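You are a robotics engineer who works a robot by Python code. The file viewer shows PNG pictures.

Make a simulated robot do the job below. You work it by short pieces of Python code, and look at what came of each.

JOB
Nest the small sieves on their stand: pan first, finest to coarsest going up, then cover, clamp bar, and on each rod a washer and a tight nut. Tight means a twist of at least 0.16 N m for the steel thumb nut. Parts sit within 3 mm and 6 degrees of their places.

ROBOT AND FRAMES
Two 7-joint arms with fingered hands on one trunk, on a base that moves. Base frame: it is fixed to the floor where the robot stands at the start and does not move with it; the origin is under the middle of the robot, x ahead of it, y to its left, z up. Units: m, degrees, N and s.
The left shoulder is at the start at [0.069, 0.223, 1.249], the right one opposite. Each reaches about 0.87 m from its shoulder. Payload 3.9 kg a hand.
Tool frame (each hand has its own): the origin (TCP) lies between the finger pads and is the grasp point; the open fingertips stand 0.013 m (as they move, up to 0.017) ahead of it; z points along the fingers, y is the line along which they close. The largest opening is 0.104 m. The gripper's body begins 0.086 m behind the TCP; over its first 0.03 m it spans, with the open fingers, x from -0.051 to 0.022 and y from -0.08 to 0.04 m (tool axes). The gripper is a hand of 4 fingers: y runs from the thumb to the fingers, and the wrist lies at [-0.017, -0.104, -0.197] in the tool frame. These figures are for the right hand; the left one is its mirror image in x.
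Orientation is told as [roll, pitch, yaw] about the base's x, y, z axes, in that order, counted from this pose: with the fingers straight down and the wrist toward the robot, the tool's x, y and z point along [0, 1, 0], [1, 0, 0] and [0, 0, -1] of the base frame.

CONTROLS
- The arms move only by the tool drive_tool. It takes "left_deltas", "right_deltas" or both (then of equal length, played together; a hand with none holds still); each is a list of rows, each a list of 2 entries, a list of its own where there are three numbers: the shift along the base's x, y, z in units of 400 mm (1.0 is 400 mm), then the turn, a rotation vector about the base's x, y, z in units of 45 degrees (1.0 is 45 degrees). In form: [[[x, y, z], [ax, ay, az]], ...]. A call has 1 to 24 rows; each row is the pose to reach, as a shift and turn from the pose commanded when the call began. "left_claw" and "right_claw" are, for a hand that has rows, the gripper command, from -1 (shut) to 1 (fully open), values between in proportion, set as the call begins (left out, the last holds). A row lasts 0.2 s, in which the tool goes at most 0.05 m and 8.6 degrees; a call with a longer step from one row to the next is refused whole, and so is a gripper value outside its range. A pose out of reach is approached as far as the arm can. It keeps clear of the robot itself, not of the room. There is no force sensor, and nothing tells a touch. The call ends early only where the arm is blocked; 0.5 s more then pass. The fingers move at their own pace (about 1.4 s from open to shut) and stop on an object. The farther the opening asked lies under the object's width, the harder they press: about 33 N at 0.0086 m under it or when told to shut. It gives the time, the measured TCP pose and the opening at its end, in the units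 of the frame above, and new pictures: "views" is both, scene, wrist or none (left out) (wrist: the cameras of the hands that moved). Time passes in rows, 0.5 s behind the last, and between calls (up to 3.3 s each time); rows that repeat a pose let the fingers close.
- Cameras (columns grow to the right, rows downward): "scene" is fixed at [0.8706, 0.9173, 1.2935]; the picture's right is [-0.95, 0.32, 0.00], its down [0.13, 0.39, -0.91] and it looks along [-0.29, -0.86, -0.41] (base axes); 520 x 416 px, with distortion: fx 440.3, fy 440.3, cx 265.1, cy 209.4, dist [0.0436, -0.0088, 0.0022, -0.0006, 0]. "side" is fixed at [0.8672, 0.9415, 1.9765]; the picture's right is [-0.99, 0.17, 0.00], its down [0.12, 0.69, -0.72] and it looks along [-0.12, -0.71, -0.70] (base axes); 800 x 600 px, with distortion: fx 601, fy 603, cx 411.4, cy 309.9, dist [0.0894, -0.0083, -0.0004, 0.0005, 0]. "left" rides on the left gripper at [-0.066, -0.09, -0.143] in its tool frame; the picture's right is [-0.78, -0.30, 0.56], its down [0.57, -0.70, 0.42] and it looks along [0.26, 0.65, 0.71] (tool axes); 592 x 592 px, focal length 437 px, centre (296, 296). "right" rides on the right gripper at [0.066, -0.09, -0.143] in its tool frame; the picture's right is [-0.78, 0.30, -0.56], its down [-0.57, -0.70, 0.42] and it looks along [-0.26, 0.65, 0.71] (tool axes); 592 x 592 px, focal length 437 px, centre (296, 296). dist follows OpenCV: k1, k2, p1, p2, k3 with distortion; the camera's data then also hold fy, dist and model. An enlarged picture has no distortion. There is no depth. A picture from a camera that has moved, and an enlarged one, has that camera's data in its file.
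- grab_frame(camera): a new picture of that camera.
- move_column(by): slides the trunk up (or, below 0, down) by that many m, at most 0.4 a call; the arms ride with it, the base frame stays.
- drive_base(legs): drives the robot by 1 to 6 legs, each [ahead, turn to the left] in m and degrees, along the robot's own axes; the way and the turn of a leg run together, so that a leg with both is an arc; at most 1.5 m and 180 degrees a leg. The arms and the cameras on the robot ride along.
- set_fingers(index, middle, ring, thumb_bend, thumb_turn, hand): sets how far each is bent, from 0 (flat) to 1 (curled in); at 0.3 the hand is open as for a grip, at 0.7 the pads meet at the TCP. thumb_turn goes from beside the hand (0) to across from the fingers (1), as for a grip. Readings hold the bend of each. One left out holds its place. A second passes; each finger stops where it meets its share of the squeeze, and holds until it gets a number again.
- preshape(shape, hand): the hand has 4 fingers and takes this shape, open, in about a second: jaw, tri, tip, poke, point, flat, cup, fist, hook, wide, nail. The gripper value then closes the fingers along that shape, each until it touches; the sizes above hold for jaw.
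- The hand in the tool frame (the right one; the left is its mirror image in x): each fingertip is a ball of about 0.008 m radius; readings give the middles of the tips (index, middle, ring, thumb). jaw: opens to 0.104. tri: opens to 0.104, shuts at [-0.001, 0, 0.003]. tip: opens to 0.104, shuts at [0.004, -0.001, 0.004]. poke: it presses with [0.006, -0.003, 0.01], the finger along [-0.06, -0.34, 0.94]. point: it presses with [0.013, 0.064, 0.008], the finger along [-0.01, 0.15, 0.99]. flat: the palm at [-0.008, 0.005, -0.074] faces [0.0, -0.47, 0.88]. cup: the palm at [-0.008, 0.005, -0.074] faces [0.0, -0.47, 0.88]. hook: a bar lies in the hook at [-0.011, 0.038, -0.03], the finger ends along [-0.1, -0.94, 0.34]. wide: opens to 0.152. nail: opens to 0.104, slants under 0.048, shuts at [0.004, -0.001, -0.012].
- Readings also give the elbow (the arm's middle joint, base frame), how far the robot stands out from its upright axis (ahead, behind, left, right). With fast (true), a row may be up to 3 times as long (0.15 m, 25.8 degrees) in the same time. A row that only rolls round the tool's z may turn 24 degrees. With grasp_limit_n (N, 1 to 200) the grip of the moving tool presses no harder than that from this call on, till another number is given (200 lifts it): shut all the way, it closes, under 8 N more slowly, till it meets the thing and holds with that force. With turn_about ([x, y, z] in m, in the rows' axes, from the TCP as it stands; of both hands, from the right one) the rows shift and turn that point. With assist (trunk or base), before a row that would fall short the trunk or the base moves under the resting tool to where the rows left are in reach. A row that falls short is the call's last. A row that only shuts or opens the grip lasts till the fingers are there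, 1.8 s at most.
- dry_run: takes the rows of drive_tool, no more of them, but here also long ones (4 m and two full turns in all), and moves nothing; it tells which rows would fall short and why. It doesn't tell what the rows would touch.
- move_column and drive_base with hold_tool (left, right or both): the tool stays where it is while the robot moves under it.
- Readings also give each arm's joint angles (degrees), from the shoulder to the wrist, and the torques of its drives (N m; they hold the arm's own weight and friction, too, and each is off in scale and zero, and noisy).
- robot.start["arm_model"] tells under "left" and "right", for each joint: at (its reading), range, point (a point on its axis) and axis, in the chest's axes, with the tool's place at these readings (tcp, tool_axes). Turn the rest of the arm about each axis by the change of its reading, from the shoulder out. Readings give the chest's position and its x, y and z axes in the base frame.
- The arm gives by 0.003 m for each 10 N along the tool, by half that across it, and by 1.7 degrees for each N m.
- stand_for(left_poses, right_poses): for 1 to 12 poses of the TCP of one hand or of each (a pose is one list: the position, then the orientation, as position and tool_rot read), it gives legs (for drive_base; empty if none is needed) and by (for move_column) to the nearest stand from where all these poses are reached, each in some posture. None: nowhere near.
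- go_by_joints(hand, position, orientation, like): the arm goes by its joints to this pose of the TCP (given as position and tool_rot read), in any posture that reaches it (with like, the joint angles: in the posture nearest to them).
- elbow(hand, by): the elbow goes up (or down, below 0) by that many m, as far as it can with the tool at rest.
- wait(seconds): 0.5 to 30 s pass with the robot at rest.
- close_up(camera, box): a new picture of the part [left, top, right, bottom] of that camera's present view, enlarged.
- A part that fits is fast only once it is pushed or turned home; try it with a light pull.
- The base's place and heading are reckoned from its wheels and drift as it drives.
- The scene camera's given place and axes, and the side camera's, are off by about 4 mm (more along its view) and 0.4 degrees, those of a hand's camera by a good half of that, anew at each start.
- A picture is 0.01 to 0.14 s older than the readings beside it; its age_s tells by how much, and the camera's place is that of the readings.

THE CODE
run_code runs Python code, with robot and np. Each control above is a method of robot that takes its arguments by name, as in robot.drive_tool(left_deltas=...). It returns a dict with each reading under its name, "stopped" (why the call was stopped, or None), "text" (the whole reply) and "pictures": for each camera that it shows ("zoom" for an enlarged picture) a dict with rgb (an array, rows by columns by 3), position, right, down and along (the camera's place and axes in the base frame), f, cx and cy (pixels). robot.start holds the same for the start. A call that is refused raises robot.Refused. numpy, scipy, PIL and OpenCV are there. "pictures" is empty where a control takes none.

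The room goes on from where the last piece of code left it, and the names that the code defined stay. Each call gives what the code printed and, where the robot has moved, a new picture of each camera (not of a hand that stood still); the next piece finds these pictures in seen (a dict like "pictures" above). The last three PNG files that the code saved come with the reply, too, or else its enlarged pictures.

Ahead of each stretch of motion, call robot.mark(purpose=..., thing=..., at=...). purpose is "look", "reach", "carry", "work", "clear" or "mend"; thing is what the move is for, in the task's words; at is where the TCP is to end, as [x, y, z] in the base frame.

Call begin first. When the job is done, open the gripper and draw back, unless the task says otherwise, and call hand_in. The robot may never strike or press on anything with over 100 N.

Request:
begin()

```text
The code runs in /workdir/runs/start0.
clock: 0.0
left_position: [0.4852, 0.4864, 1.0085]
left_tool_rot: [0.0, 0.0, 0.1]
left_opening: 0.1037
left_shape: jaw
left_bend: [0.3, 0.3, 0.3, 0.3, 0.98]
left_fingertips: [[-0.0121, 0.059, 0.003], [0.0111, 0.0597, 0.0042], [0.0362, 0.0596, 0.0002], [0.0001, -0.0597, 0.0004]]
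left_joint angles: [-1.4, 38.3, 25.0, 116.7, 45.0, -87.6, -1.4]
left_joint torques: [8.47, 11.45, 4.72, 5.15, -0.74, 0.77, -0.03]
left_elbow: [0.0925, 0.4148, 1.0289]
right_position: [0.4134, -0.2869, 0.945]
right_tool_rot: [0.0, 0.0, 0.0]
right_opening: 0.1033
right_shape: jaw
right_bend: [0.3, 0.3, 0.3, 0.3, 0.98]
right_fingertips: [[0.0123, 0.0592, 0.0031], [-0.0108, 0.0599, 0.0042], [-0.0347, 0.0594, -0.001], [0.0, -0.0596, 0.0013]]
right_joint angles: [-26.2, 99.3, -11.9, 143.7, 21.1, -45.2, 80.8]
right_joint torques: [5.06, 7.78, 7.08, 2.35, -1.11, 0.17, -0.03]
right_elbow: [0.0656, -0.5121, 1.2843]
trunk travel left (down, up): [-0.702, 0.238]
robot x, y, heading: [0.0004, -0.0013, -0.1]
stands out: [0.563, 0.235, 0.538, 0.583]
chest position: [0.001, 0.0006, 1.2495]
chest axes: [[1.0, 0.0, -0.0001], [0.0, 1.0, 0.0], [0.0001, 0.0, 1.0]]
at 0 s; pictures: scene, right, left, side
```

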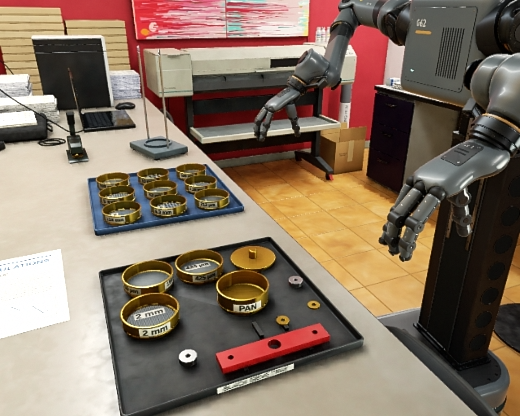

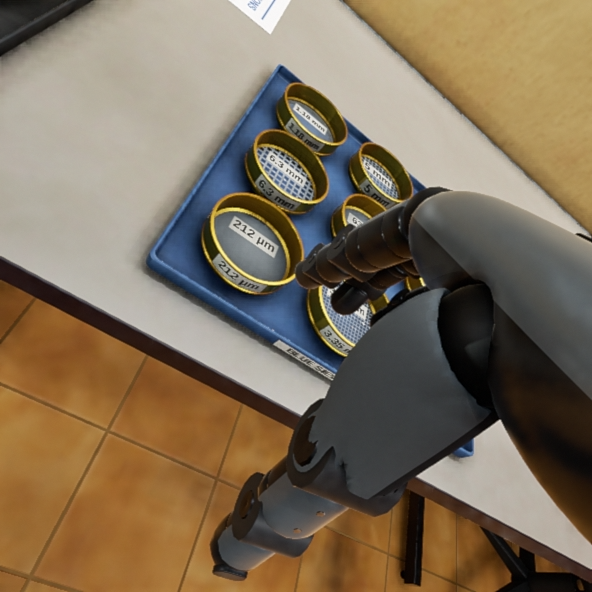

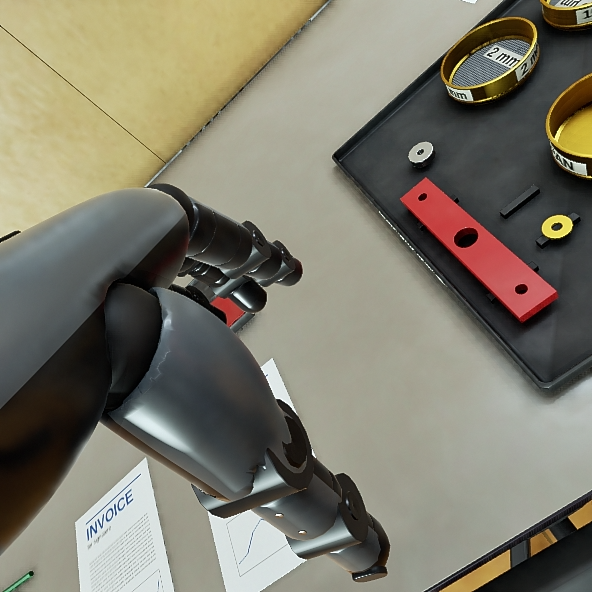

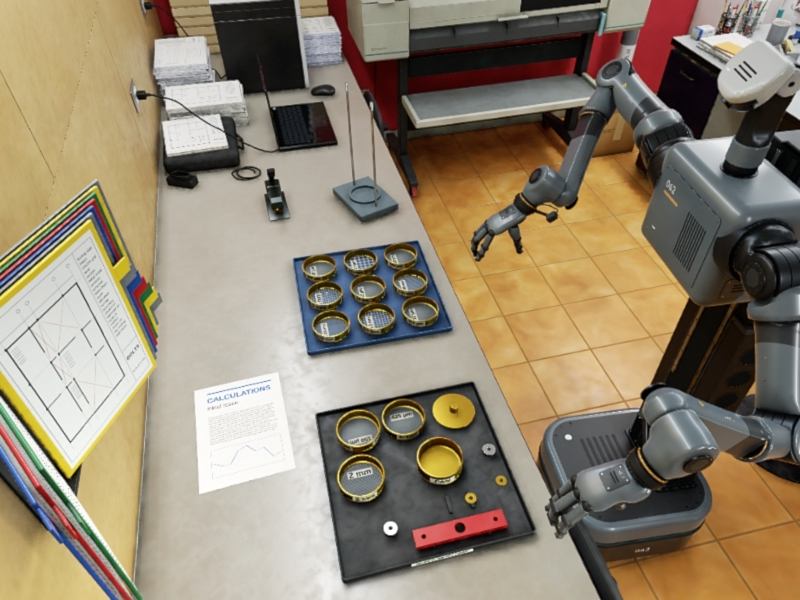

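```python
import os
from PIL import Image
print(robot.start.keys())
print(robot.start['arm_model'])
for k,v in robot.start['pictures'].items():
    print(k,{a:(b if a!='rgb' else b.shape) for a,b in v.items()})
def zoom(cam,box,name=None):
    r=robot.close_up(camera=cam,box=box)
    p=r['pictures']['zoom']
    if name: Image.fromarray(p['rgb']).save(name)
    return p
z1=zoom('side',[300,370,550,590],'a.png')
z2=zoom('side',[280,225,470,365],'b.png')
z3=zoom('scene',[90,230,370,416],'c.png')
print({a:(b if a!='rgb' else b.shape) for a,b in z1.items()})
```

```text
dict_keys(['stopped', 'text', 'clock', 'left_position', 'left_tool_rot', 'left_opening', 'left_shape', 'left_bend', 'left_fingertips', 'left_joint angles', 'left_joint torques', 'left_elbow', 'right_position', 'right_tool_rot', 'right_opening', 'right_shape', 'right_bend', 'right_fingertips', 'right_joint angles', 'right_joint torques', 'right_elbow', 'trunk travel left (down, up)', 'robot x, y, heading', 'stands out', 'chest position', 'chest axes', 'pictures', 'arm_model'])
{'left': {'at': [-1.4, 38.3, 25.05, 116.71, 44.98, -87.63, -1.38], 'range': [[-66.0, 170.0], [-23.0, 147.0], [-147.0, 147.0], [2.0, 144.0], [-164.0, 164.0], [-115.0, 115.0], [-172.0, 172.0]], 'point': [[0.0699, 0.1535, 0.0001], [0.0694, 0.223, 0.0001], [0.0674, 0.2768, -0.068], [0.0899, 0.4123, -0.2196], [0.1912, 0.436, -0.1752], [0.3806, 0.5031, -0.0445], [0.4137, 0.5031, -0.0884]], 'axis': [[0.0, -0.9553, -0.2955], [0.9997, 0.0072, -0.0233], [0.0227, -0.6198, 0.7845], [0.4153, -0.7079, -0.5713], [-0.8226, -0.0241, -0.5681], [0.0192, -0.9997, 0.0145], [-0.6019, 0.0, 0.7986]], 'slides': [False, False, False, False, False, False, False], 'tcp': [0.4851, 0.4863, -0.241], 'tool_axes': [[0.0, 1.0, -0.0001], [1.0, 0.0, 0.0001], [0.0001, -0.0001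, -1.0]]}, 'right': {'at': [-26.24, 99.31, -11.95, 143.71, 21.13, -45.25, 80.83], 'range': [[-66.0, 170.0], [-23.0, 147.0], [-147.0, 147.0], [2.0, 144.0], [-164.0, 164.0], [-115.0, 115.0], [-172.0, 172.0]], 'point': [[0.0699, -0.1536, 0.0001], [0.0608, -0.2224, 0.0021], [0.0555, -0.3077, 0.0173], [0.0667, -0.5112, 0.035], [0.1406, -0.4559, -0.0302], [0.3085, -0.3034, -0.1083], [0.3415, -0.3035, -0.1523]], 'axis': [[0.0, -0.9553, 0.2955], [-0.897, 0.1307, 0.4223], [-0.0606, -0.9827, 0.1752], [0.6141, 0.1017, 0.7827], [0.5146, 0.7003, -0.4947], [0.7885, -0.1599, 0.5939], [0.6015, -0.0011, -0.7989]], 'slides': [False, False, False, False, False, False, False], 'tcp': [0.4128, -0.2869, -0.3049], 'tool_axes': [[0.0011, 1.0, -0.0005], [1.0, -0.0011, -0.0004], [-0.0004, -0.0005, -1.0]]}}
scene {'position': array([0.8706, 0.9173, 1.2935]), 'right': array([-0.9463,  0.3233,  0.    ]), 'down': array([ 0.1342,  0.3927, -0.9098]), 'along': array([-0.2942, -0.861 , -0.415 ]), 'f': 440.3, 'cx': 265.1, 'cy': 209.4, 'fy': 440.3, 'dist': array([ 0.0436, -0.0088,  0.0022, -0.0006,  0.    ]), 'model': 'radial', 'age_s': 0.128, 'rgb': (416, 520, 3)}
right {'position': array([ 0.3229, -0.221 ,  1.0888]), 'right': array([ 0.2968, -0.7749,  0.558 ]), 'down': array([-0.7013, -0.5735, -0.4235]), 'along': array([ 0.6482, -0.2656, -0.7137]), 'f': 437.3, 'cx': 296.0, 'cy': 296.0, 'age_s': 0.13, 'rgb': (592, 592, 3)}
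left {'position': array([0.3937, 0.4203, 1.1508]), 'right': array([-0.2954, -0.7761, -0.5571]), 'down': array([-0.7013,  0.5722, -0.4253]), 'along': array([ 0.6488,  0.2651, -0.7133]), 'f': 437.3, 'cx': 296.0, 'cy': 296.0, 'age_s': 0.121, 'rgb': (592, 592, 3)}
side {'position': array([0.8672, 0.9415, 1.9765]), 'right': array([-0.9853,  0.1709,  0.    ]), 'down': array([ 0.119 ,  0.6862, -0.7176]), 'along': array([-0.1226, -0.707 , -0.6965]), 'f': 601.0, 'cx': 411.4, 'cy': 309.9, 'fy': 603.0, 'dist': array([ 0.0894, -0.0083, -0.0004,  0.0005,  0.    ]), 'model': 'radial', 'age_s': 0.119, 'rgb': (600, 800, 3)}
{'position': array([0.8672, 0.9415, 1.9765]), 'right': array([-0.9853,  0.1709,  0.    ]), 'down': array([ 0.119 ,  0.6862, -0.7176]), 'along': array([-0.1226, -0.707 , -0.6965]), 'f': 1683.5, 'cx': 362.4, 'cy': -166.9, 'age_s': 0.119, 'rgb': (602, 800, 3)}
at 0 s; pictures: a.png, b.png, c.png
```

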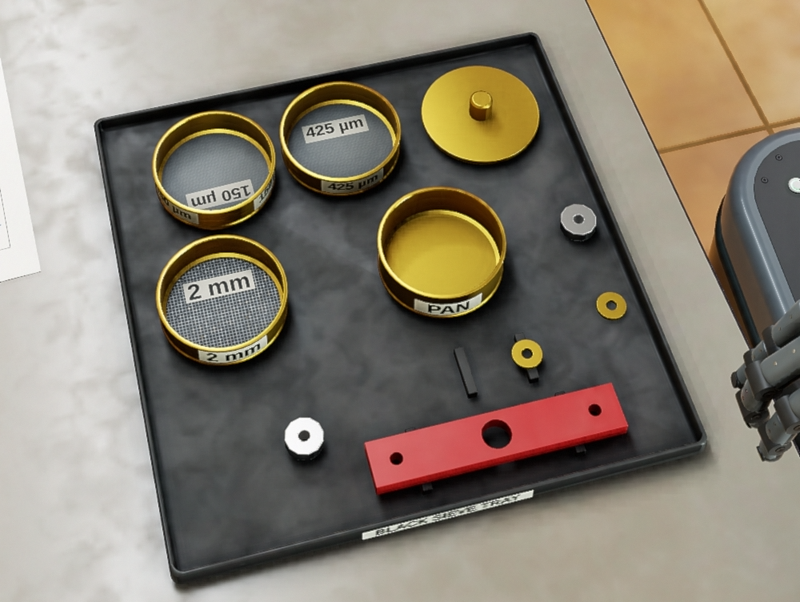

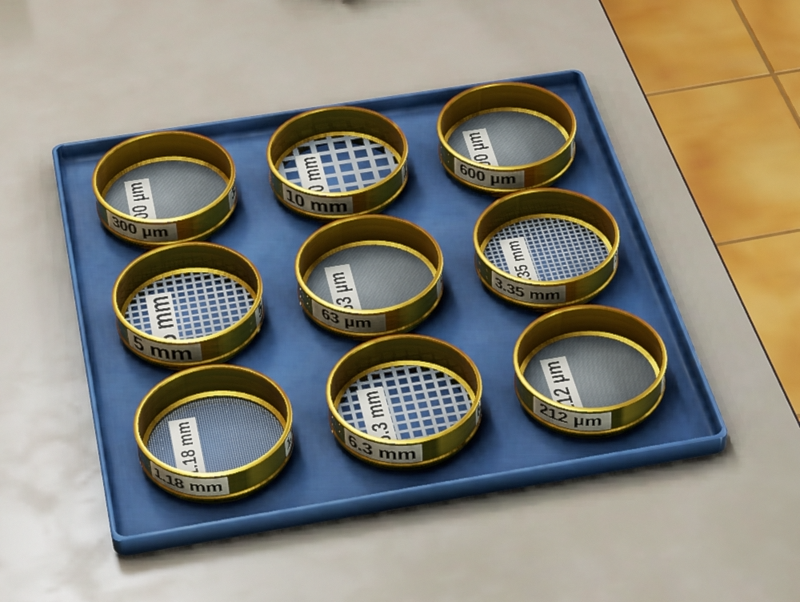

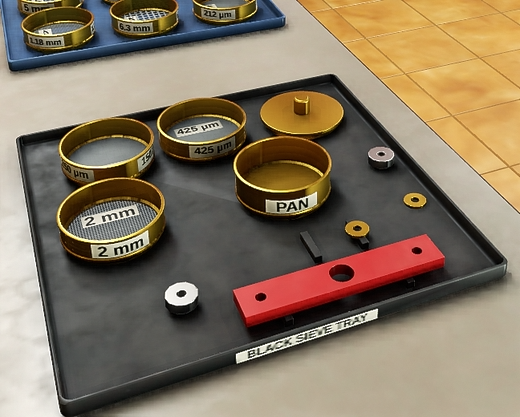

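```python
z1=zoom('side',[300,70,460,230],'a.png')
z2=zoom('scene',[110,35,230,170],'b.png')
z3=zoom('right',[150,50,480,400],'c.png')
```

```text
at 0 s; pictures: a.png, b.png, c.png
```

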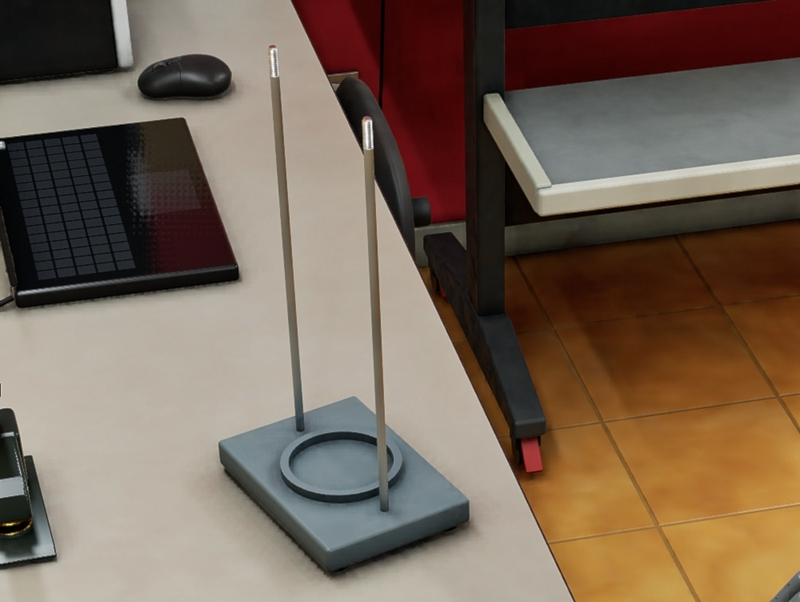

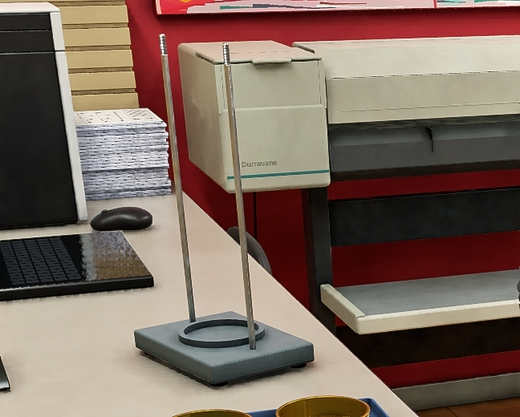

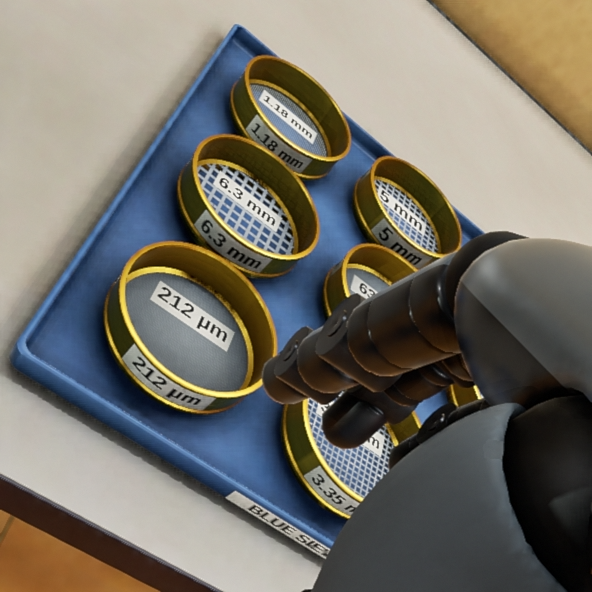

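```python
z1=zoom('side',[180,360,310,500],'a.png')
z2=zoom('left',[380,120,592,340],'b.png')
z3=zoom('left',[420,0,592,190],'c.png')
```

```text
at 0 s; pictures: a.png, b.png, c.png
```

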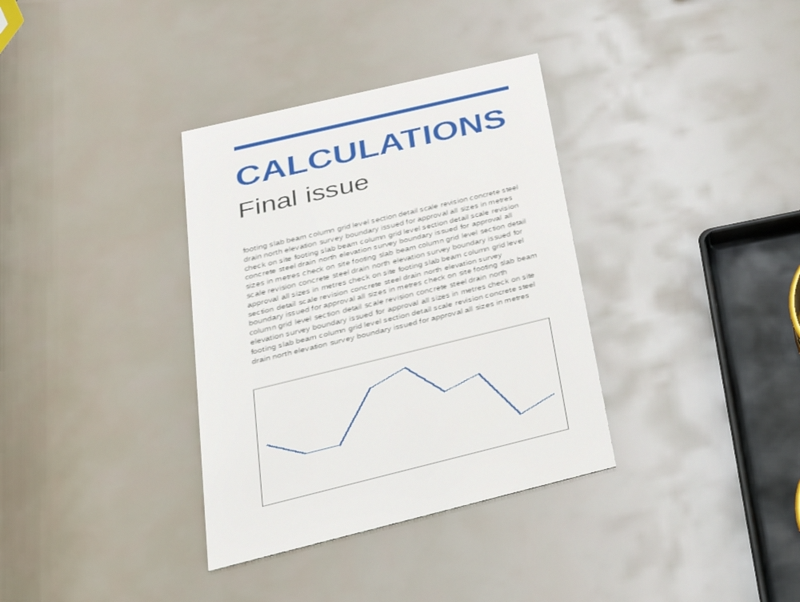

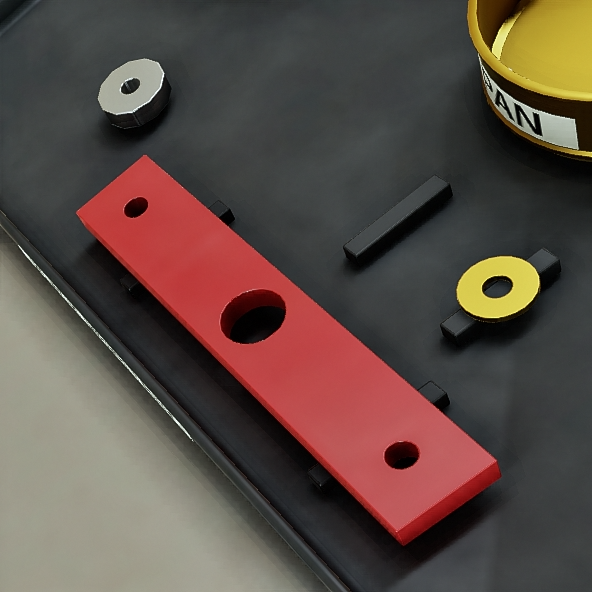

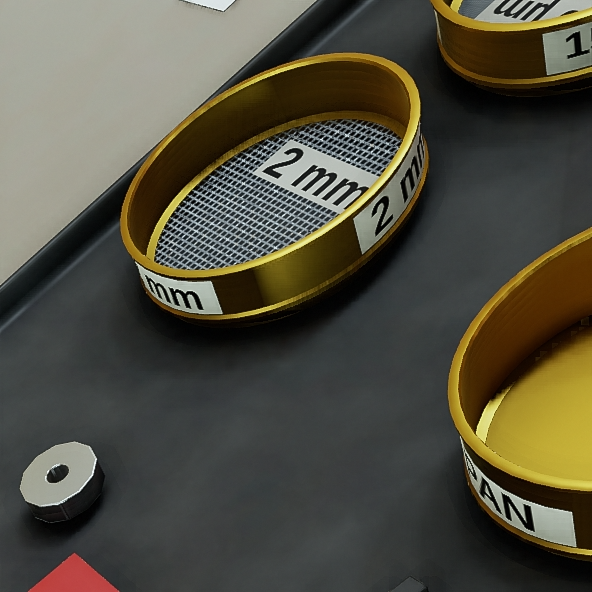

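```python
import cv2
from scipy.spatial.transform import Rotation as Rot
from scipy.optimize import least_squares
np.set_printoptions(precision=4,suppress=True,linewidth=160)
def ray(p,u,v):
    f=p['f'];fy=p.get('fy',f)
    if p.get('dist') is not None:
        K=np.array([[f,0,p['cx']],[0,fy,p['cy']],[0,0,1.]])
        x,y=cv2.undistortPoints(np.array([[[u,v]]],float),K,np.array(p['dist']))[0,0]
    else:
        x,y=(u-p['cx'])/f,(v-p['cy'])/fy
    d=np.array(p['right'])*x+np.array(p['down'])*y+np.array(p['along'])
    return np.array(p['position'],float),d/np.linalg.norm(d)
def proj(p,X):
    X=np.atleast_2d(X)-np.array(p['position'])
    z=X@np.array(p['along']);x=X@np.array(p['right'])/z;y=X@np.array(p['down'])/z
    if p.get('dist') is not None:
        k1,k2,p1,p2,k3=p['dist'];r2=x*x+y*y;c=1+k1*r2+k2*r2**2+k3*r2**3
        x,y=x*c+2*p1*x*y+p2*(r2+2*x*x),y*c+p1*(r2+2*y*y)+2*p2*x*y
    return np.c_[p['f']*x+p['cx'],p.get('fy',p['f'])*y+p['cy']]
def onz(p,u,v,z):
    o,d=ray(p,u,v);return o+d*(z-o[2])/d[2]
def tri(*obs):
    A=np.zeros((3,3));b=np.zeros(3);rs=[]
    for p,u,v in obs:
        o,d=ray(p,u,v);M=np.eye(3)-np.outer(d,d);A+=M;b+=M@o;rs.append((o,d))
    X=np.linalg.solve(A,b)
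    return X,[round(float(np.linalg.norm(np.cross(X-o,d))),4) for o,d in rs]
sd_black=zoom('side',[300,370,550,590]); sd_blue=zoom('side',[280,225,470,365]); sc_black=zoom('scene',[90,230,370,416])
sd_stand=zoom('side',[300,70,460,230]); sc_stand=zoom('scene',[110,35,230,170]); r_blue=zoom('right',[150,50,480,400])
l_bar=zoom('left',[380,120,592,340]); l_2=zoom('left',[420,0,592,190])
print('rod far top',tri((sd_stand,273,46),(sc_stand,162,35)))
print('rod near top',tri((sd_stand,367,117),(sc_stand,226,44)))
print('rod far base',tri((sd_stand,300,430),(sc_stand,192.5,322)))
print('rod near base',tri((sd_stand,385,510),(sc_stand,252.5,348)))
print('nut1',tri((sd_black,304,436),(sc_black,182,293),(l_bar,130,85)))
print('nut2',tri((sd_black,578.5,219),(sc_black,381,153)))
print('washer1',tri((sd_black,527,353),(sc_black,357,228),(l_bar,497,287)))
print('washer2',tri((sd_black,611,305),(sc_black,414,199)))
print('bar h1',tri((sd_black,396,458),(sc_black,261,297),(l_bar,136,207)))
print('bar h2',tri((sd_black,595,410),(sc_black,417,251),(l_bar,402,455)))
print('bar c',tri((sd_black,497,434),(sc_black,342,273),(l_bar,253,316)))
print('knob',tri((sd_black,481,99),(sc_black,301,99)))
print('blue corner',tri((sd_blue,724,436),(r_blue,17,352)))
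print('blue corner2',tri((sd_blue,115,541),(r_blue,237,25)))
```

```text
rod far top (array([ 0.7494, -0.9233,  1.1601]), [0.0007, 0.0007])
rod near top (array([ 0.6887, -0.7843,  1.1587]), [0.001, 0.001])
rod far base (array([ 0.7526, -0.9058,  0.8046]), [0.0007, 0.0007])
rod near base (array([ 0.6921, -0.7681,  0.8021]), [0.0001, 0.0001])
nut1 (array([0.8081, 0.3466, 0.7719]), [0.0043, 0.0036, 0.0018])
nut2 (array([0.5613, 0.2101, 0.7843]), [0.0014, 0.0014])
washer1 (array([0.6259, 0.3068, 0.7661]), [0.0036, 0.0041, 0.0022])
washer2 (array([0.554 , 0.2841, 0.7723]), [0.0019, 0.0019])
bar h1 (array([0.7438, 0.3779, 0.7757]), [0.0036, 0.0035, 0.0016])
bar h2 (array([0.5881, 0.3659, 0.7744]), [0.0035, 0.0039, 0.0019])
bar c (array([0.6659, 0.372 , 0.7752]), [0.0037, 0.0038, 0.0017])
knob (array([0.6156, 0.086 , 0.7958]), [0.001, 0.001])
blue corner (array([ 0.5532, -0.2042,  0.7617]), [0.0009, 0.0009])
blue corner2 (array([ 0.9583, -0.1779,  0.7654]), [0.0024, 0.0024])
at 0 s; pictures: 016_zoom.png, 017_zoom.png, 018_zoom.png
```

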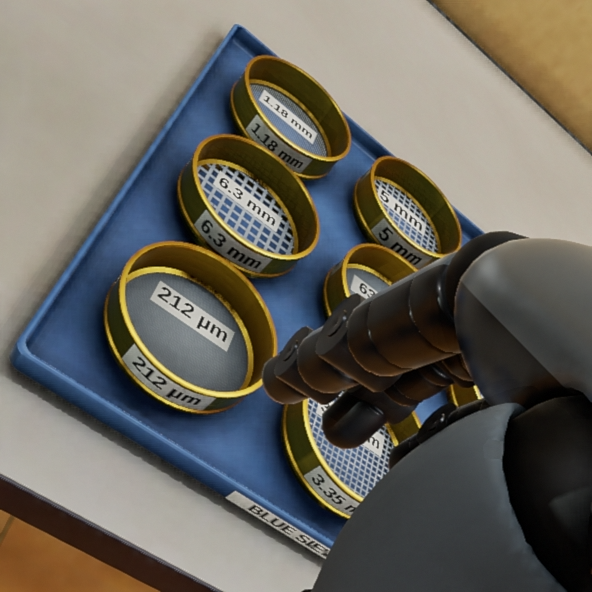

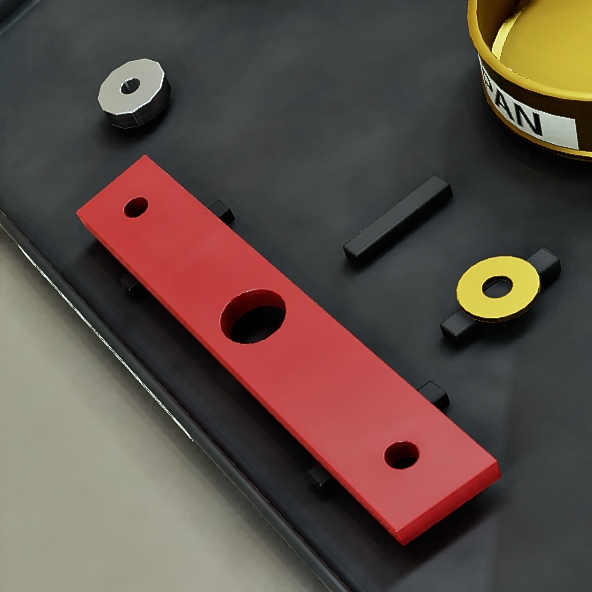

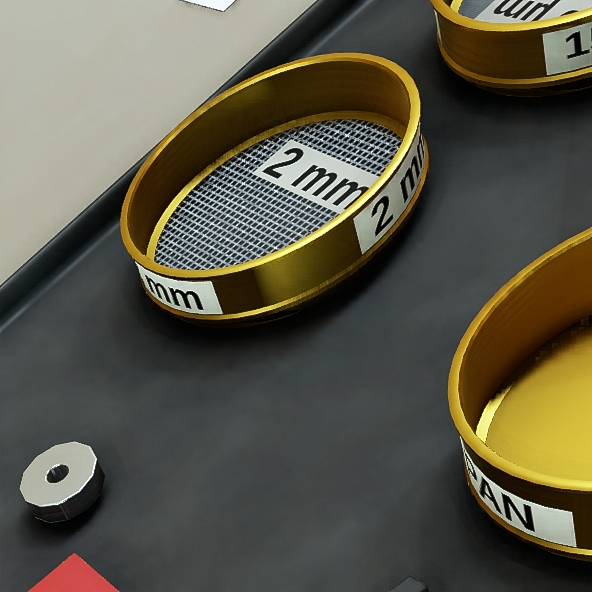

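```python
za=zoom('scene',[205,235,290,320],'a.png')
zb=zoom('scene',[110,245,230,345],'b.png')
zc=zoom('right',[190,180,315,305],'c.png')
for z in (za,zb,zc): print(z['f'],z['cx'],z['cy'],z['rgb'].shape)
```

```text
2174.4 346.5 -126.3 (417, 520, 3)
1846.2 656.1 -147.8 (417, 520, 3)
2071.0 502.0 549.4 (592, 592, 3)
at 0 s; pictures: a.png, b.png, c.png
```

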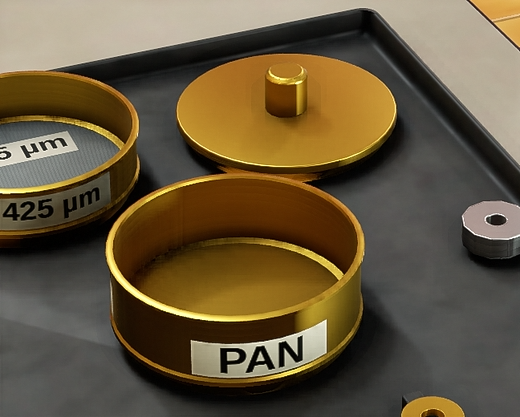

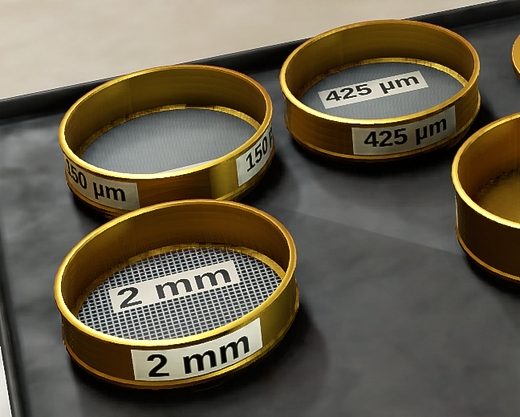

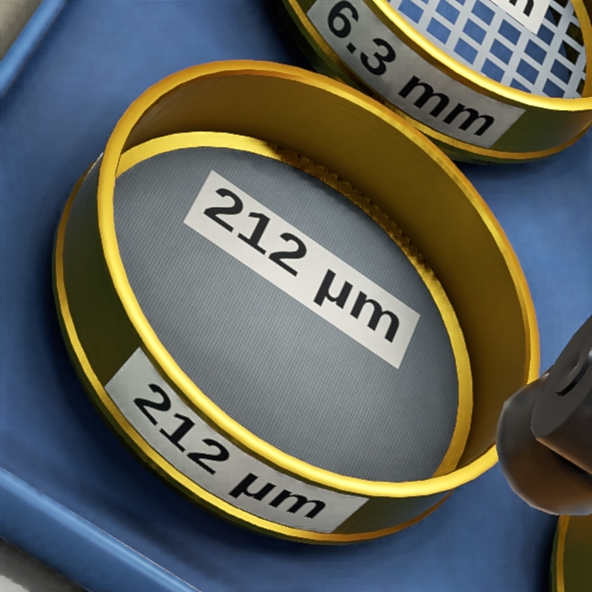

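```python
from PIL import ImageDraw
def circ(c,r,n=120):
    t=np.linspace(0,2*np.pi,n,endpoint=False)
    return np.c_[c[0]+r*np.cos(t),c[1]+r*np.sin(t),np.full(n,c[2])]
def fitc(obs,x0,fix={}):
    names=['x','y','z','r'];free=[i for i,n in enumerate(names) if n not in fix]
    def full(q):
        x=np.array(x0,float)
        for i,n in enumerate(names):
            if n in fix:x[i]=fix[n]
        x[free]=q;return x
    def res(q):
        x=full(q);out=[]
        for p,pts in obs:
            for u,v in pts:
                X=onz(p,u,v,x[2]);out.append(np.hypot(*(X[:2]-x[:2]))-x[3])
        return np.array(out)
    s=least_squares(res,np.array(x0,float)[free]);return full(s.x),float(np.sqrt(np.mean(s.fun**2)))
def overlay(p,curves,name,pts=[],scale=1):
    im=Image.fromarray(p['rgb'])
    if scale!=1: im=im.resize((im.width*scale,im.height*scale),Image.BICUBIC)
    d=ImageDraw.Draw(im)
    cols=['red','lime','cyan','magenta','white','blue']
    for i,c in enumerate(curves):
        uv=(proj(p,c)+0.5)*scale-0.5
        for u,v in uv: d.rectangle([u-.5,v-.5,u+.5,v+.5],fill=cols[i%6])
    for X in pts:
        u,v=(proj(p,X)[0]+0.5)*scale-0.5;d.line([u-6,v,u+6,v],fill='red');d.line([u,v-6,u,v+6],fill='red')
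    im.save(name)
p212=[(106,200),(125,120),(180,78),(240,66),(320,80),(400,120),(480,200),(525,300),(533,360),(480,465),(400,490),(320,478),(240,435),(160,360),(118,280)]
s212=[(516,362),(540,323),(590,307),(640,325),(665,365),(640,401),(592,412),(540,398)]
x,e=fitc([(zc,p212),(sd_blue,s212)],[0.64,-0.27,0.78,0.05]);print(x,e)
for z in (0.775,0.78,0.785,0.79):
    print(fitc([(zc,p212)],[0.64,-0.27,0.78,0.05],{'z':z}),fitc([(sd_blue,s212)],[0.64,-0.27,0.78,0.05],{'z':z}))
overlay(zc,[circ(x[:3],x[3]),circ(x[:3]-[0,0,0.024],x[3]+0.002)],'a.png')
overlay(sd_blue,[circ(x[:3],x[3])],'b.png')
```

```text
[ 0.6341 -0.273   0.7829  0.0511] 0.0026206680938581544
(array([ 0.6436, -0.2767,  0.775 ,  0.053 ]), 0.000382634718416855) (array([ 0.6298, -0.2771,  0.775 ,  0.0506]), 0.001056511149649863)
(array([ 0.6385, -0.2758,  0.78  ,  0.0521]), 0.00037653792558037263) (array([ 0.6308, -0.272 ,  0.78  ,  0.0504]), 0.001052114515652166)
(array([ 0.6334, -0.2749,  0.785 ,  0.0513]), 0.00037044113274397705) (array([ 0.6318, -0.267 ,  0.785 ,  0.0502]), 0.0010477178816544522)
(array([ 0.6283, -0.274 ,  0.79  ,  0.0504]), 0.00036434433990836557) (array([ 0.6328, -0.2619,  0.79  ,  0.05  ]), 0.001043321247656753)
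at 0 s; pictures: a.png, b.png
```

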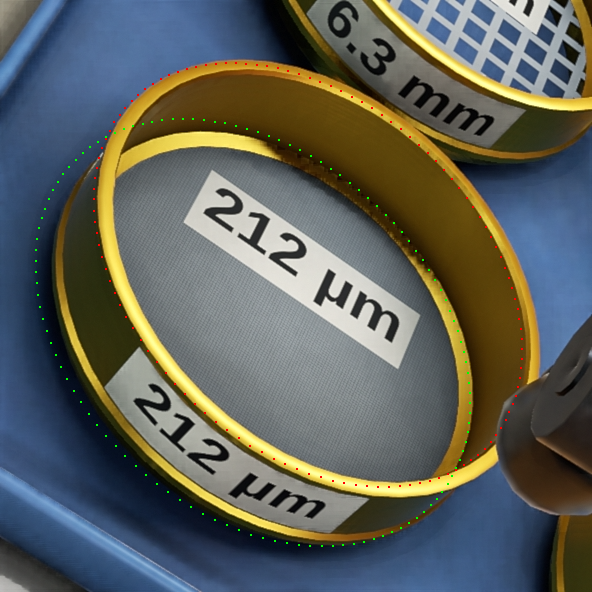

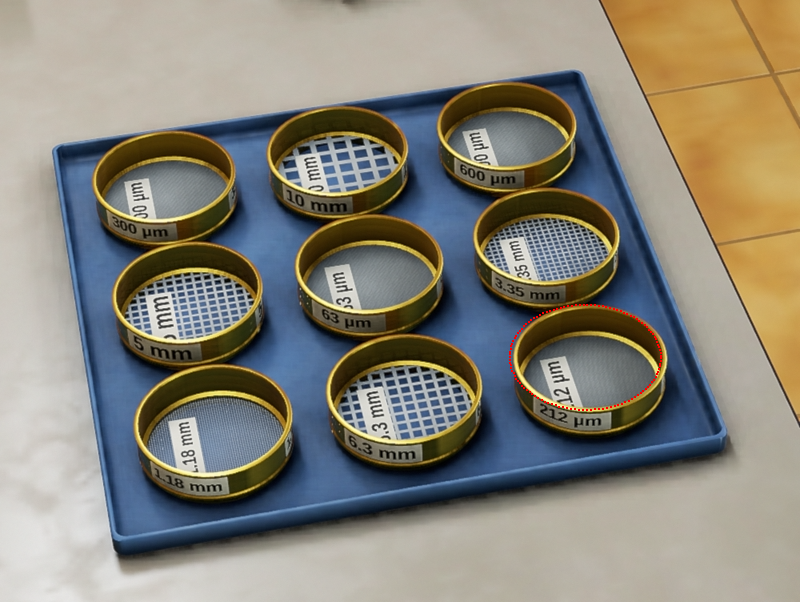

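```python
from scipy.ndimage import gaussian_filter, map_coordinates
from scipy.optimize import minimize
def zoom_at(cam,X,half,base=None,name=None):
    p=base if base is not None else robot.grab_frame(camera=cam)['pictures'][cam]
    u,v=proj(p,X)[0];H,W=p['rgb'].shape[:2]
    d=(np.array(X)-p['position'])@np.array(p['along']);h=half*p['f']/d
    hw=h*W/H
    box=[max(0,u-hw),max(0,v-h),min(W,u+hw),min(H,v+h)]
    return zoom(cam,[int(round(b)) for b in box],name)
def grads(p,s):
    I=p['rgb'].astype(float)
    return [(gaussian_filter(I[...,k],s,order=(0,1)),gaussian_filter(I[...,k],s,order=(1,0))) for k in range(3)]
def edge_score(p,G,curves,clip=12,mask=None):
    tot=0;H,W=p['rgb'].shape[:2]
    for c in curves:
        uv=proj(p,c);t=np.gradient(uv,axis=0);n=np.c_[t[:,1],-t[:,0]];n/=np.linalg.norm(n,axis=1)[:,None]+1e-9
        g=0
        for gx,gy in G:
            a=map_coordinates(gx,[uv[:,1],uv[:,0]],order=1)*n[:,0]+map_coordinates(gy,[uv[:,1],uv[:,0]],order=1)*n[:,1]
            g=g+a*a
        g=np.sqrt(g)
        tot+=np.mean(np.tanh(g/clip))
    return tot/len(curves)
def fit_rim(p,c0,radii=(0.0498,0.0522),search=0.008,free_r=False,step=0.001,sig=1.5):
    c0=np.array(c0,float);G=grads(p,sig*1.6);best=(-1,None)
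    g=np.arange(-search,search+1e-9,step)
    for dx in g:
        for dy in g:
            c=c0+[dx,dy,0];s=edge_score(p,G,[circ(c,r,60) for r in radii],clip=8)
            if s>best[0]:best=(s,c)
    G=grads(p,sig);c=best[1]
    def f(q):
        rr=np.array(radii)+(q[2:]*1e-3 if free_r else 0)
        return -edge_score(p,G,[circ(c+[q[0]*1e-3,q[1]*1e-3,0],r,180) for r in rr])
    n=2+len(radii) if free_r else 2
    s=minimize(f,np.zeros(n),method='Nelder-Mead',options=dict(initial_simplex=np.vstack([np.zeros(n),np.eye(n)*0.4]),xatol=0.01,fatol=1e-5))
    return c+[s.x[0]*1e-3,s.x[1]*1e-3,0],(np.array(radii)+s.x[2:]*1e-3 if free_r else radii),-s.fun
P0=robot.start['pictures']
ZR=0.787
init={'300':(164,177),'10':(338,151),'600':(507,127),'5':(187,292),'63':(369,263),'3.35':(546,236),'1.18':(214,420),'6.3':(404,387),'212':(590,359)}
S0={k:onz(sd_blue,*v,ZR) for k,v in init.items()}
for k,v in {'150':(214,162),'425':(340,131),'2':(222,291)}.items(): S0[k]=onz(sd_black,*v,ZR)
S0['pan']=onz(sd_black,442,240,ZR+0.01)
fits={}
for k,c in S0.items():
    for cam in ('side','scene'):
        z=zoom_at(cam,c,0.07,P0[cam])
        cc,rr,s=fit_rim(z,c,search=0.004 if cam=='side' else 0.016,step=0.001 if cam=='side' else 0.002,free_r=True)
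        fits[k,cam]=(cc,z)
        print(k,cam,cc,rr,round(s,2))
for k,cam in (('212','right'),('6.3','right'),('1.18','right'),('5','right'),('2','left')):
    z=zoom_at(cam,S0[k],0.07,P0[cam]);cc,rr,s=fit_rim(z,S0[k],search=0.016,step=0.001,free_r=True);fits[k,cam]=(cc,z);print(k,cam,cc,rr,round(s,2))
for n,key in zip('abc',[('63','scene'),('2','left'),('pan','side')]):
    cc,z=fits[key];overlay(z,[circ(cc,0.0498),circ(cc,0.0522)],n+'.png')
```

```text
300 side [ 0.9034 -0.5066  0.787 ] [0.0499 0.0517] 0.88
300 scene [ 0.9036 -0.5316  0.787 ] [0.0506 0.0533] 0.88
10 side [ 0.7757 -0.5155  0.787 ] [0.0519 0.0519] 0.99
10 scene [ 0.7746 -0.5388  0.787 ] [0.0503 0.0531] 0.89
600 side [ 0.6475 -0.5237  0.787 ] [0.0503 0.0517] 0.87
600 scene [ 0.6459 -0.5481  0.787 ] [0.0511 0.0511] 0.96
5 side [ 0.8952 -0.3791  0.787 ] [0.0499 0.0516] 0.9
5 scene [ 0.8938 -0.3988  0.787 ] [0.052 0.052] 0.93
63 side [ 0.7676 -0.3863  0.787 ] [0.0501 0.0521] 0.82
63 scene [ 0.7655 -0.4053  0.787 ] [0.0517 0.0517] 0.92
3.35 side [ 0.6401 -0.394   0.787 ] [0.0499 0.0521] 0.82
3.35 scene [ 0.6381 -0.4123  0.787 ] [0.0512 0.0512] 0.94
1.18 side [ 0.8872 -0.2513  0.787 ] [0.0498 0.0518] 0.91
1.18 scene [ 0.8847 -0.269   0.787 ] [0.051 0.051] 0.95
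6.3 side [ 0.7592 -0.2591  0.787 ] [0.0502 0.0516] 0.87
6.3 scene [ 0.7569 -0.2747  0.787 ] [0.0509 0.0509] 0.92
212 side [ 0.632  -0.2679  0.787 ] [0.0488 0.0519] 0.96
212 scene [ 0.6292 -0.2819  0.787 ] [0.0502 0.0502] 0.94
150 side [0.8494 0.105  0.787 ] [0.0497 0.0516] 0.95
150 scene [0.8486 0.0916 0.787 ] [0.0489 0.0521] 0.99
425 side [0.7394 0.0919 0.787 ] [0.0499 0.0518] 0.89
425 scene [0.7379 0.0794 0.787 ] [0.0491 0.0522] 0.97
2 side [0.8566 0.2292 0.787 ] [0.0495 0.0517] 0.96
2 scene [0.8559 0.2184 0.787 ] [0.0501 0.0521] 0.96
pan side [0.6775 0.2197 0.797 ] [0.0498 0.0517] 0.85
pan scene [0.6765 0.2106 0.797 ] [0.0486 0.0521] 0.96
212 right [ 0.6312 -0.2743  0.787 ] [0.049  0.0522] 0.9
6.3 right [ 0.7598 -0.2667  0.787 ] [0.049  0.0524] 0.95
1.18 right [ 0.8884 -0.259   0.787 ] [0.0488 0.0524] 0.95
5 right [ 0.8977 -0.3878  0.787 ] [0.049  0.0524] 0.93
2 left [0.8554 0.2226 0.787 ] [0.0496 0.0523] 0.94
at 0 s; pictures: a.png, b.png, c.png
```

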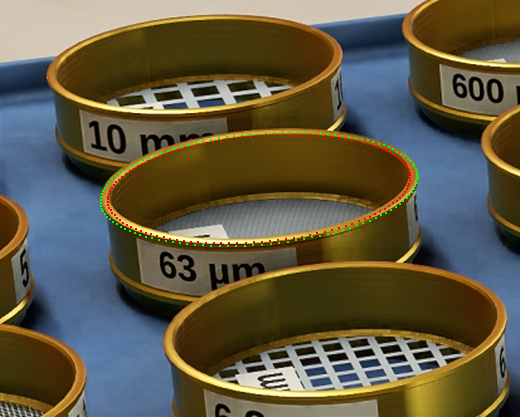

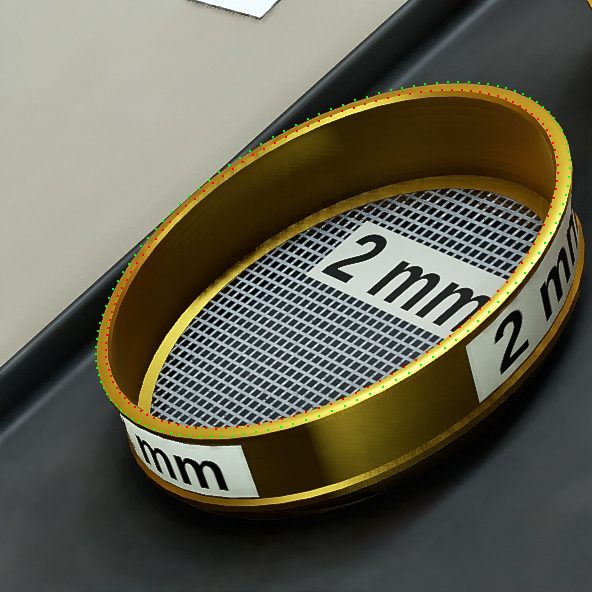

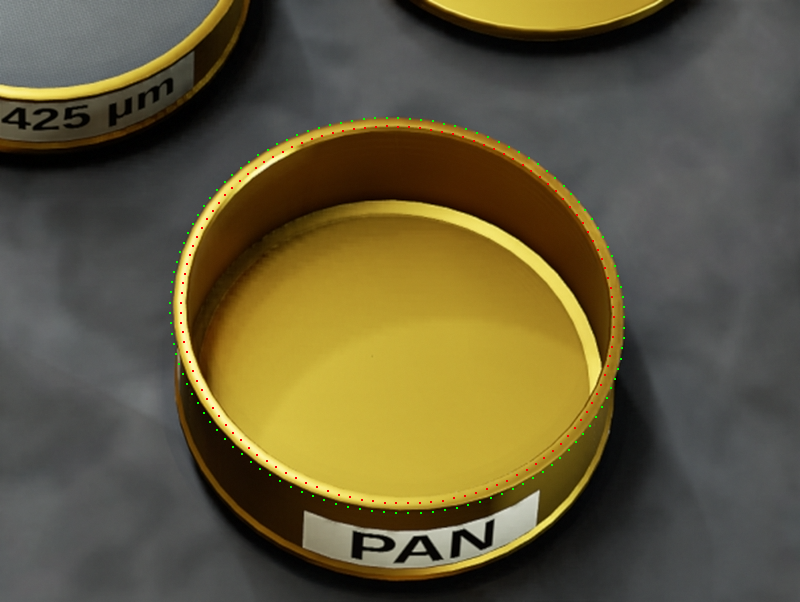

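```python
def gam(p,g=0.5):
    q=dict(p);q['rgb']=(255*(p['rgb']/255.)**g).astype(np.uint8);return q
def corr(p,d):
    q=dict(p);R=Rot.from_rotvec(d[3:]).as_matrix()
    q['position']=np.array(p['position'])+d[:3]
    for k in('right','down','along'):q[k]=R@np.array(p[k])
    return q
obs=[]
for (k,cam),(cc,z) in fits.items():
    obs.append((k,cam,z,proj(z,cc)[0],0.0007))
man={'nut1':[('side',sd_black,304,436),('scene',sc_black,182,293),('left',l_bar,130,85)],
'nut2':[('side',sd_black,578.5,219),('scene',sc_black,381,153)],
'w1':[('side',sd_black,527,353),('scene',sc_black,357,228),('left',l_bar,497,287)],
'w2':[('side',sd_black,611,305),('scene',sc_black,414,199)],
'h1':[('side',sd_black,396,458),('scene',sc_black,261,297),('left',l_bar,136,207)],
'h2':[('side',sd_black,595,410),('scene',sc_black,417,251),('left',l_bar,402,455)],
'hc':[('side',sd_black,497,434),('scene',sc_black,342,273),('left',l_bar,253,316)],
'knob':[('side',sd_black,481,99),('scene',sc_black,301,99)],
'rft':[('side',sd_stand,273,46),('scene',sc_stand,162,35)],'rnt':[('side',sd_stand,367,117),('scene',sc_stand,226,44)],
'rfb':[('side',sd_stand,300,430),('scene',sc_stand,192.5,322)],'rnb':[('side',sd_stand,385,510),('scene',sc_stand,252.5,348)]}
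for k,l in man.items():
    for cam,p,u,v in l: obs.append((k,cam,p,np.array([u,v]),0.001))
keys=sorted({o[0] for o in obs});cams=['side','scene','left','right']
X0={k:tri(*[(o[2],*o[3]) for o in obs if o[0]==k])[0] for k in keys}
sv=[k for k in S0 if k!='pan']
def res(q):
    D={c:q[6*i:6*i+6] for i,c in enumerate(cams)};X={k:q[24+3*i:27+3*i] for i,k in enumerate(keys)};r=[]
    for c in cams:
        s=1 if c in('side','scene') else 0.6
        r+=list(D[c][:3]/(0.003*s))+list(D[c][3:]/np.radians(0.3*s))
    for k,cam,p,uv,s in obs:
        pp=corr(p,D[cam]);dist=np.linalg.norm(X[k]-pp['position'])
        r+=list((proj(pp,X[k])[0]-uv)/p['f']*dist/s)
    for k in sv:r.append((X[k][2]-X['212'][2])/0.0003)
    r+=list((X['rft'][:2]-X['rfb'][:2])/0.003)+list((X['rnt'][:2]-X['rnb'][:2])/0.003)
    r.append((X['nut1'][2]-X['nut2'][2])/0.0003);r.append((X['rft'][2]-X['rnt'][2])/0.0003);r.append((X['rfb'][2]-X['rnb'][2])/0.0003)
    r.append((X['h1'][2]-X['h2'][2])/0.0003)
    r.append((np.linalg.norm(X['h1']-X['h2'])-np.linalg.norm(X['rft']-X['rnt']))/0.001)
    return np.array(r)
s=least_squares(res,np.r_[np.zeros(24),np.concatenate([X0[k] for k in keys])],loss='soft_l1')
D={c:s.x[6*i:6*i+6] for i,c in enumerate(cams)};XB={k:s.x[24+3*i:27+3*i] for i,k in enumerate(keys)}
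for c in cams:print(c,D[c][:3],np.degrees(D[c][3:]))
for k in keys:print(k,XB[k])
print(np.sqrt(np.mean(s.fun**2)),np.linalg.norm(XB['h1']-XB['h2']))
Image.fromarray(gam(zoom_at('scene',XB['1.18']-[0,0,0.015],0.055,P0['scene']),0.55)['rgb']).resize((1040,834),Image.BICUBIC).save('a.png')
Image.fromarray(gam(zoom_at('left',XB['2']-[0,0,0.015],0.06,P0['left']),0.45)['rgb']).save('b.png')
Image.fromarray(gam(zoom_at('scene',XB['pan']-[0,0,0.015],0.055,P0['scene']),0.45)['rgb']).resize((1040,834),Image.BICUBIC).save('c.png')
```

```text
side [-0.0013 -0.0006 -0.0009] [-0.2279  0.0648 -0.0898]
scene [0.0004 0.0025 0.003 ] [ 0.1742  0.2181 -0.0955]
left [ 0.0012 -0.0007 -0.0002] [-0.0171  0.0085  0.0793]
right [-0.0008  0.0002 -0.0003] [0.0207 0.0391 0.0084]
1.18 [ 0.8818 -0.2582  0.7895]
10 [ 0.771  -0.5238  0.7896]
150 [0.8456 0.0995 0.7896]
2 [0.8531 0.2241 0.7895]
212 [ 0.6269 -0.2736  0.7895]
3.35 [ 0.6353 -0.4014  0.7895]
300 [ 0.899  -0.5151  0.7896]
425 [0.7354 0.0866 0.7896]
5 [ 0.8903 -0.3858  0.7896]
6.3 [ 0.7542 -0.2657  0.7895]
600 [ 0.6428 -0.5324  0.7896]
63 [ 0.7626 -0.3935  0.7895]
h1 [0.7412 0.377  0.7774]
h2 [0.5857 0.3656 0.7774]
hc [0.6633 0.3714 0.7775]
knob [0.6081 0.0725 0.7866]
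nut1 [0.8054 0.3458 0.7738]
nut2 [0.5527 0.1975 0.7738]
pan [0.6736 0.2139 0.7979]
rfb [ 0.7448 -0.9485  0.7887]
rft [ 0.7436 -0.95    1.156 ]
rnb [ 0.6836 -0.8033  0.7887]
rnt [ 0.6825 -0.8063  1.156 ]
w1 [0.6234 0.3067 0.7691]
w2 [0.5456 0.2734 0.7625]
0.4193697531781938 0.15594415280055296
at 0 s; pictures: a.png, b.png, c.png
```

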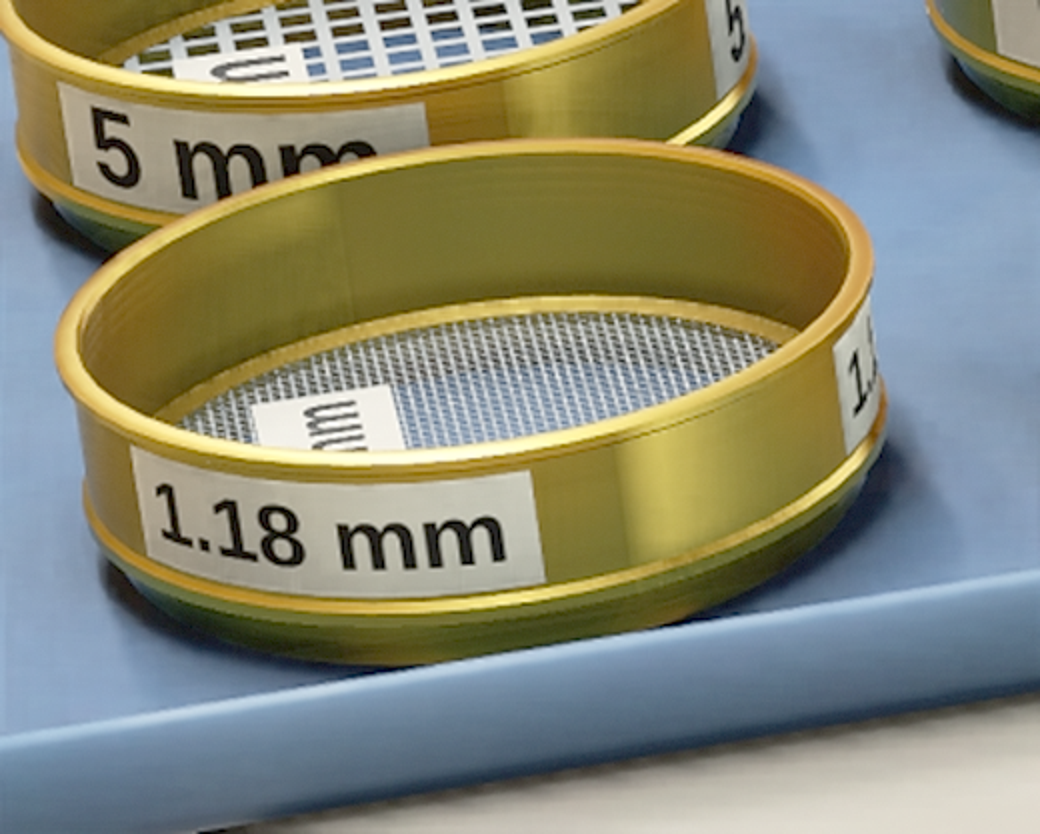

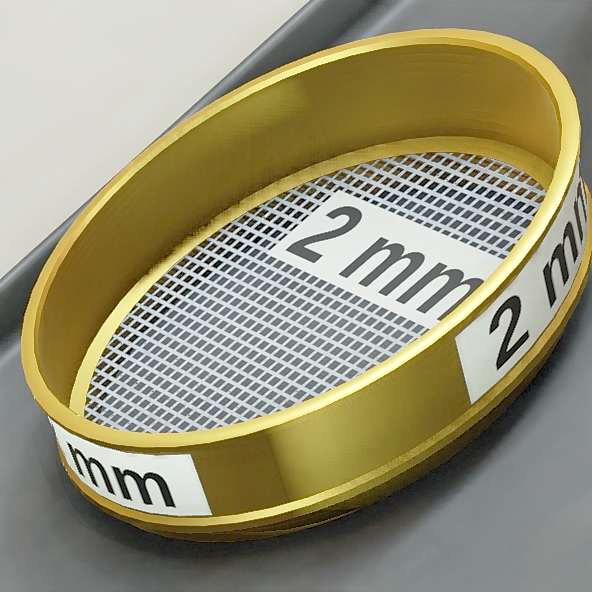

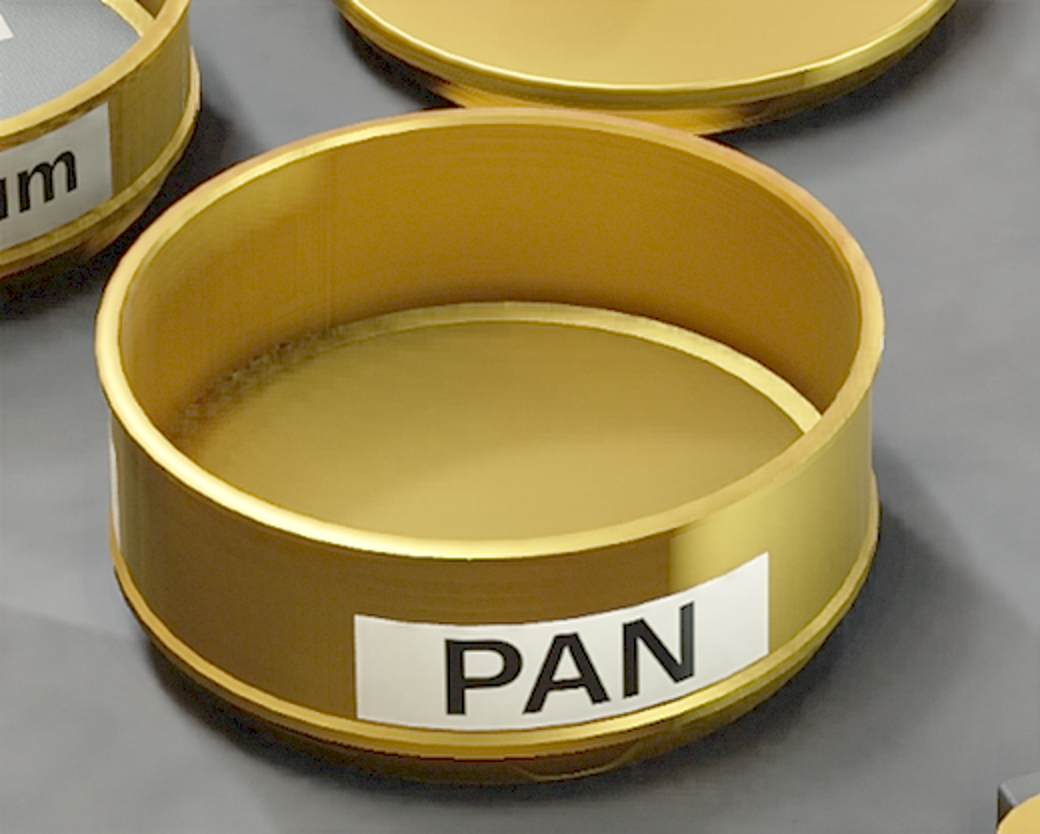

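```python
zA=zoom('side',[500,330,800,600]);Image.fromarray(gam(zA,0.6)['rgb']).save('a.png')
zB=zoom('right',[380,400,592,592]);Image.fromarray(gam(zB,0.6)['rgb']).save('b.png')
zC=zoom('left',[410,440,592,592]);Image.fromarray(gam(zC,0.6)['rgb']).save('c.png')
sd=corr(P0['side'],D['side']);sc=corr(P0['scene'],D['scene'])
for uv in [(412,200),(455,295),(520,430),(600,590)]:print('edge',onz(sd,*uv,0.753))
for uv in [(0,258),(296,414),(592,560)]:print('edge r',onz(P0['right'],*uv,0.753))
for uv in [(428,590),(592,490)]:print('edge l',onz(P0['left'],*uv,0.753))
for uv in [(412,580),(490,530),(520,570),(560,585)]:print('floor r',onz(P0['right'],*uv,0.0))
```

```text
edge [ 0.5462 -0.8703  0.753 ]
edge [ 0.5061 -0.3508  0.753 ]
edge [0.4598 0.1463 0.753 ]
edge [0.4203 0.5243 0.753 ]
edge r [ 0.4847 -0.1227  0.753 ]
edge r [ 0.509  -0.3915  0.753 ]
edge r [ 0.5645 -0.8659  0.753 ]
edge l [0.4237 0.5619 0.753 ]
edge l [0.4365 0.4183 0.753 ]
floor r [ 0.6745 -1.3135  0.    ]
floor r [ 0.9588 -1.661   0.    ]
floor r [ 0.8896 -1.826   0.    ]
floor r [ 0.9262 -2.0653  0.    ]
at 0 s; pictures: a.png, b.png, c.png
```

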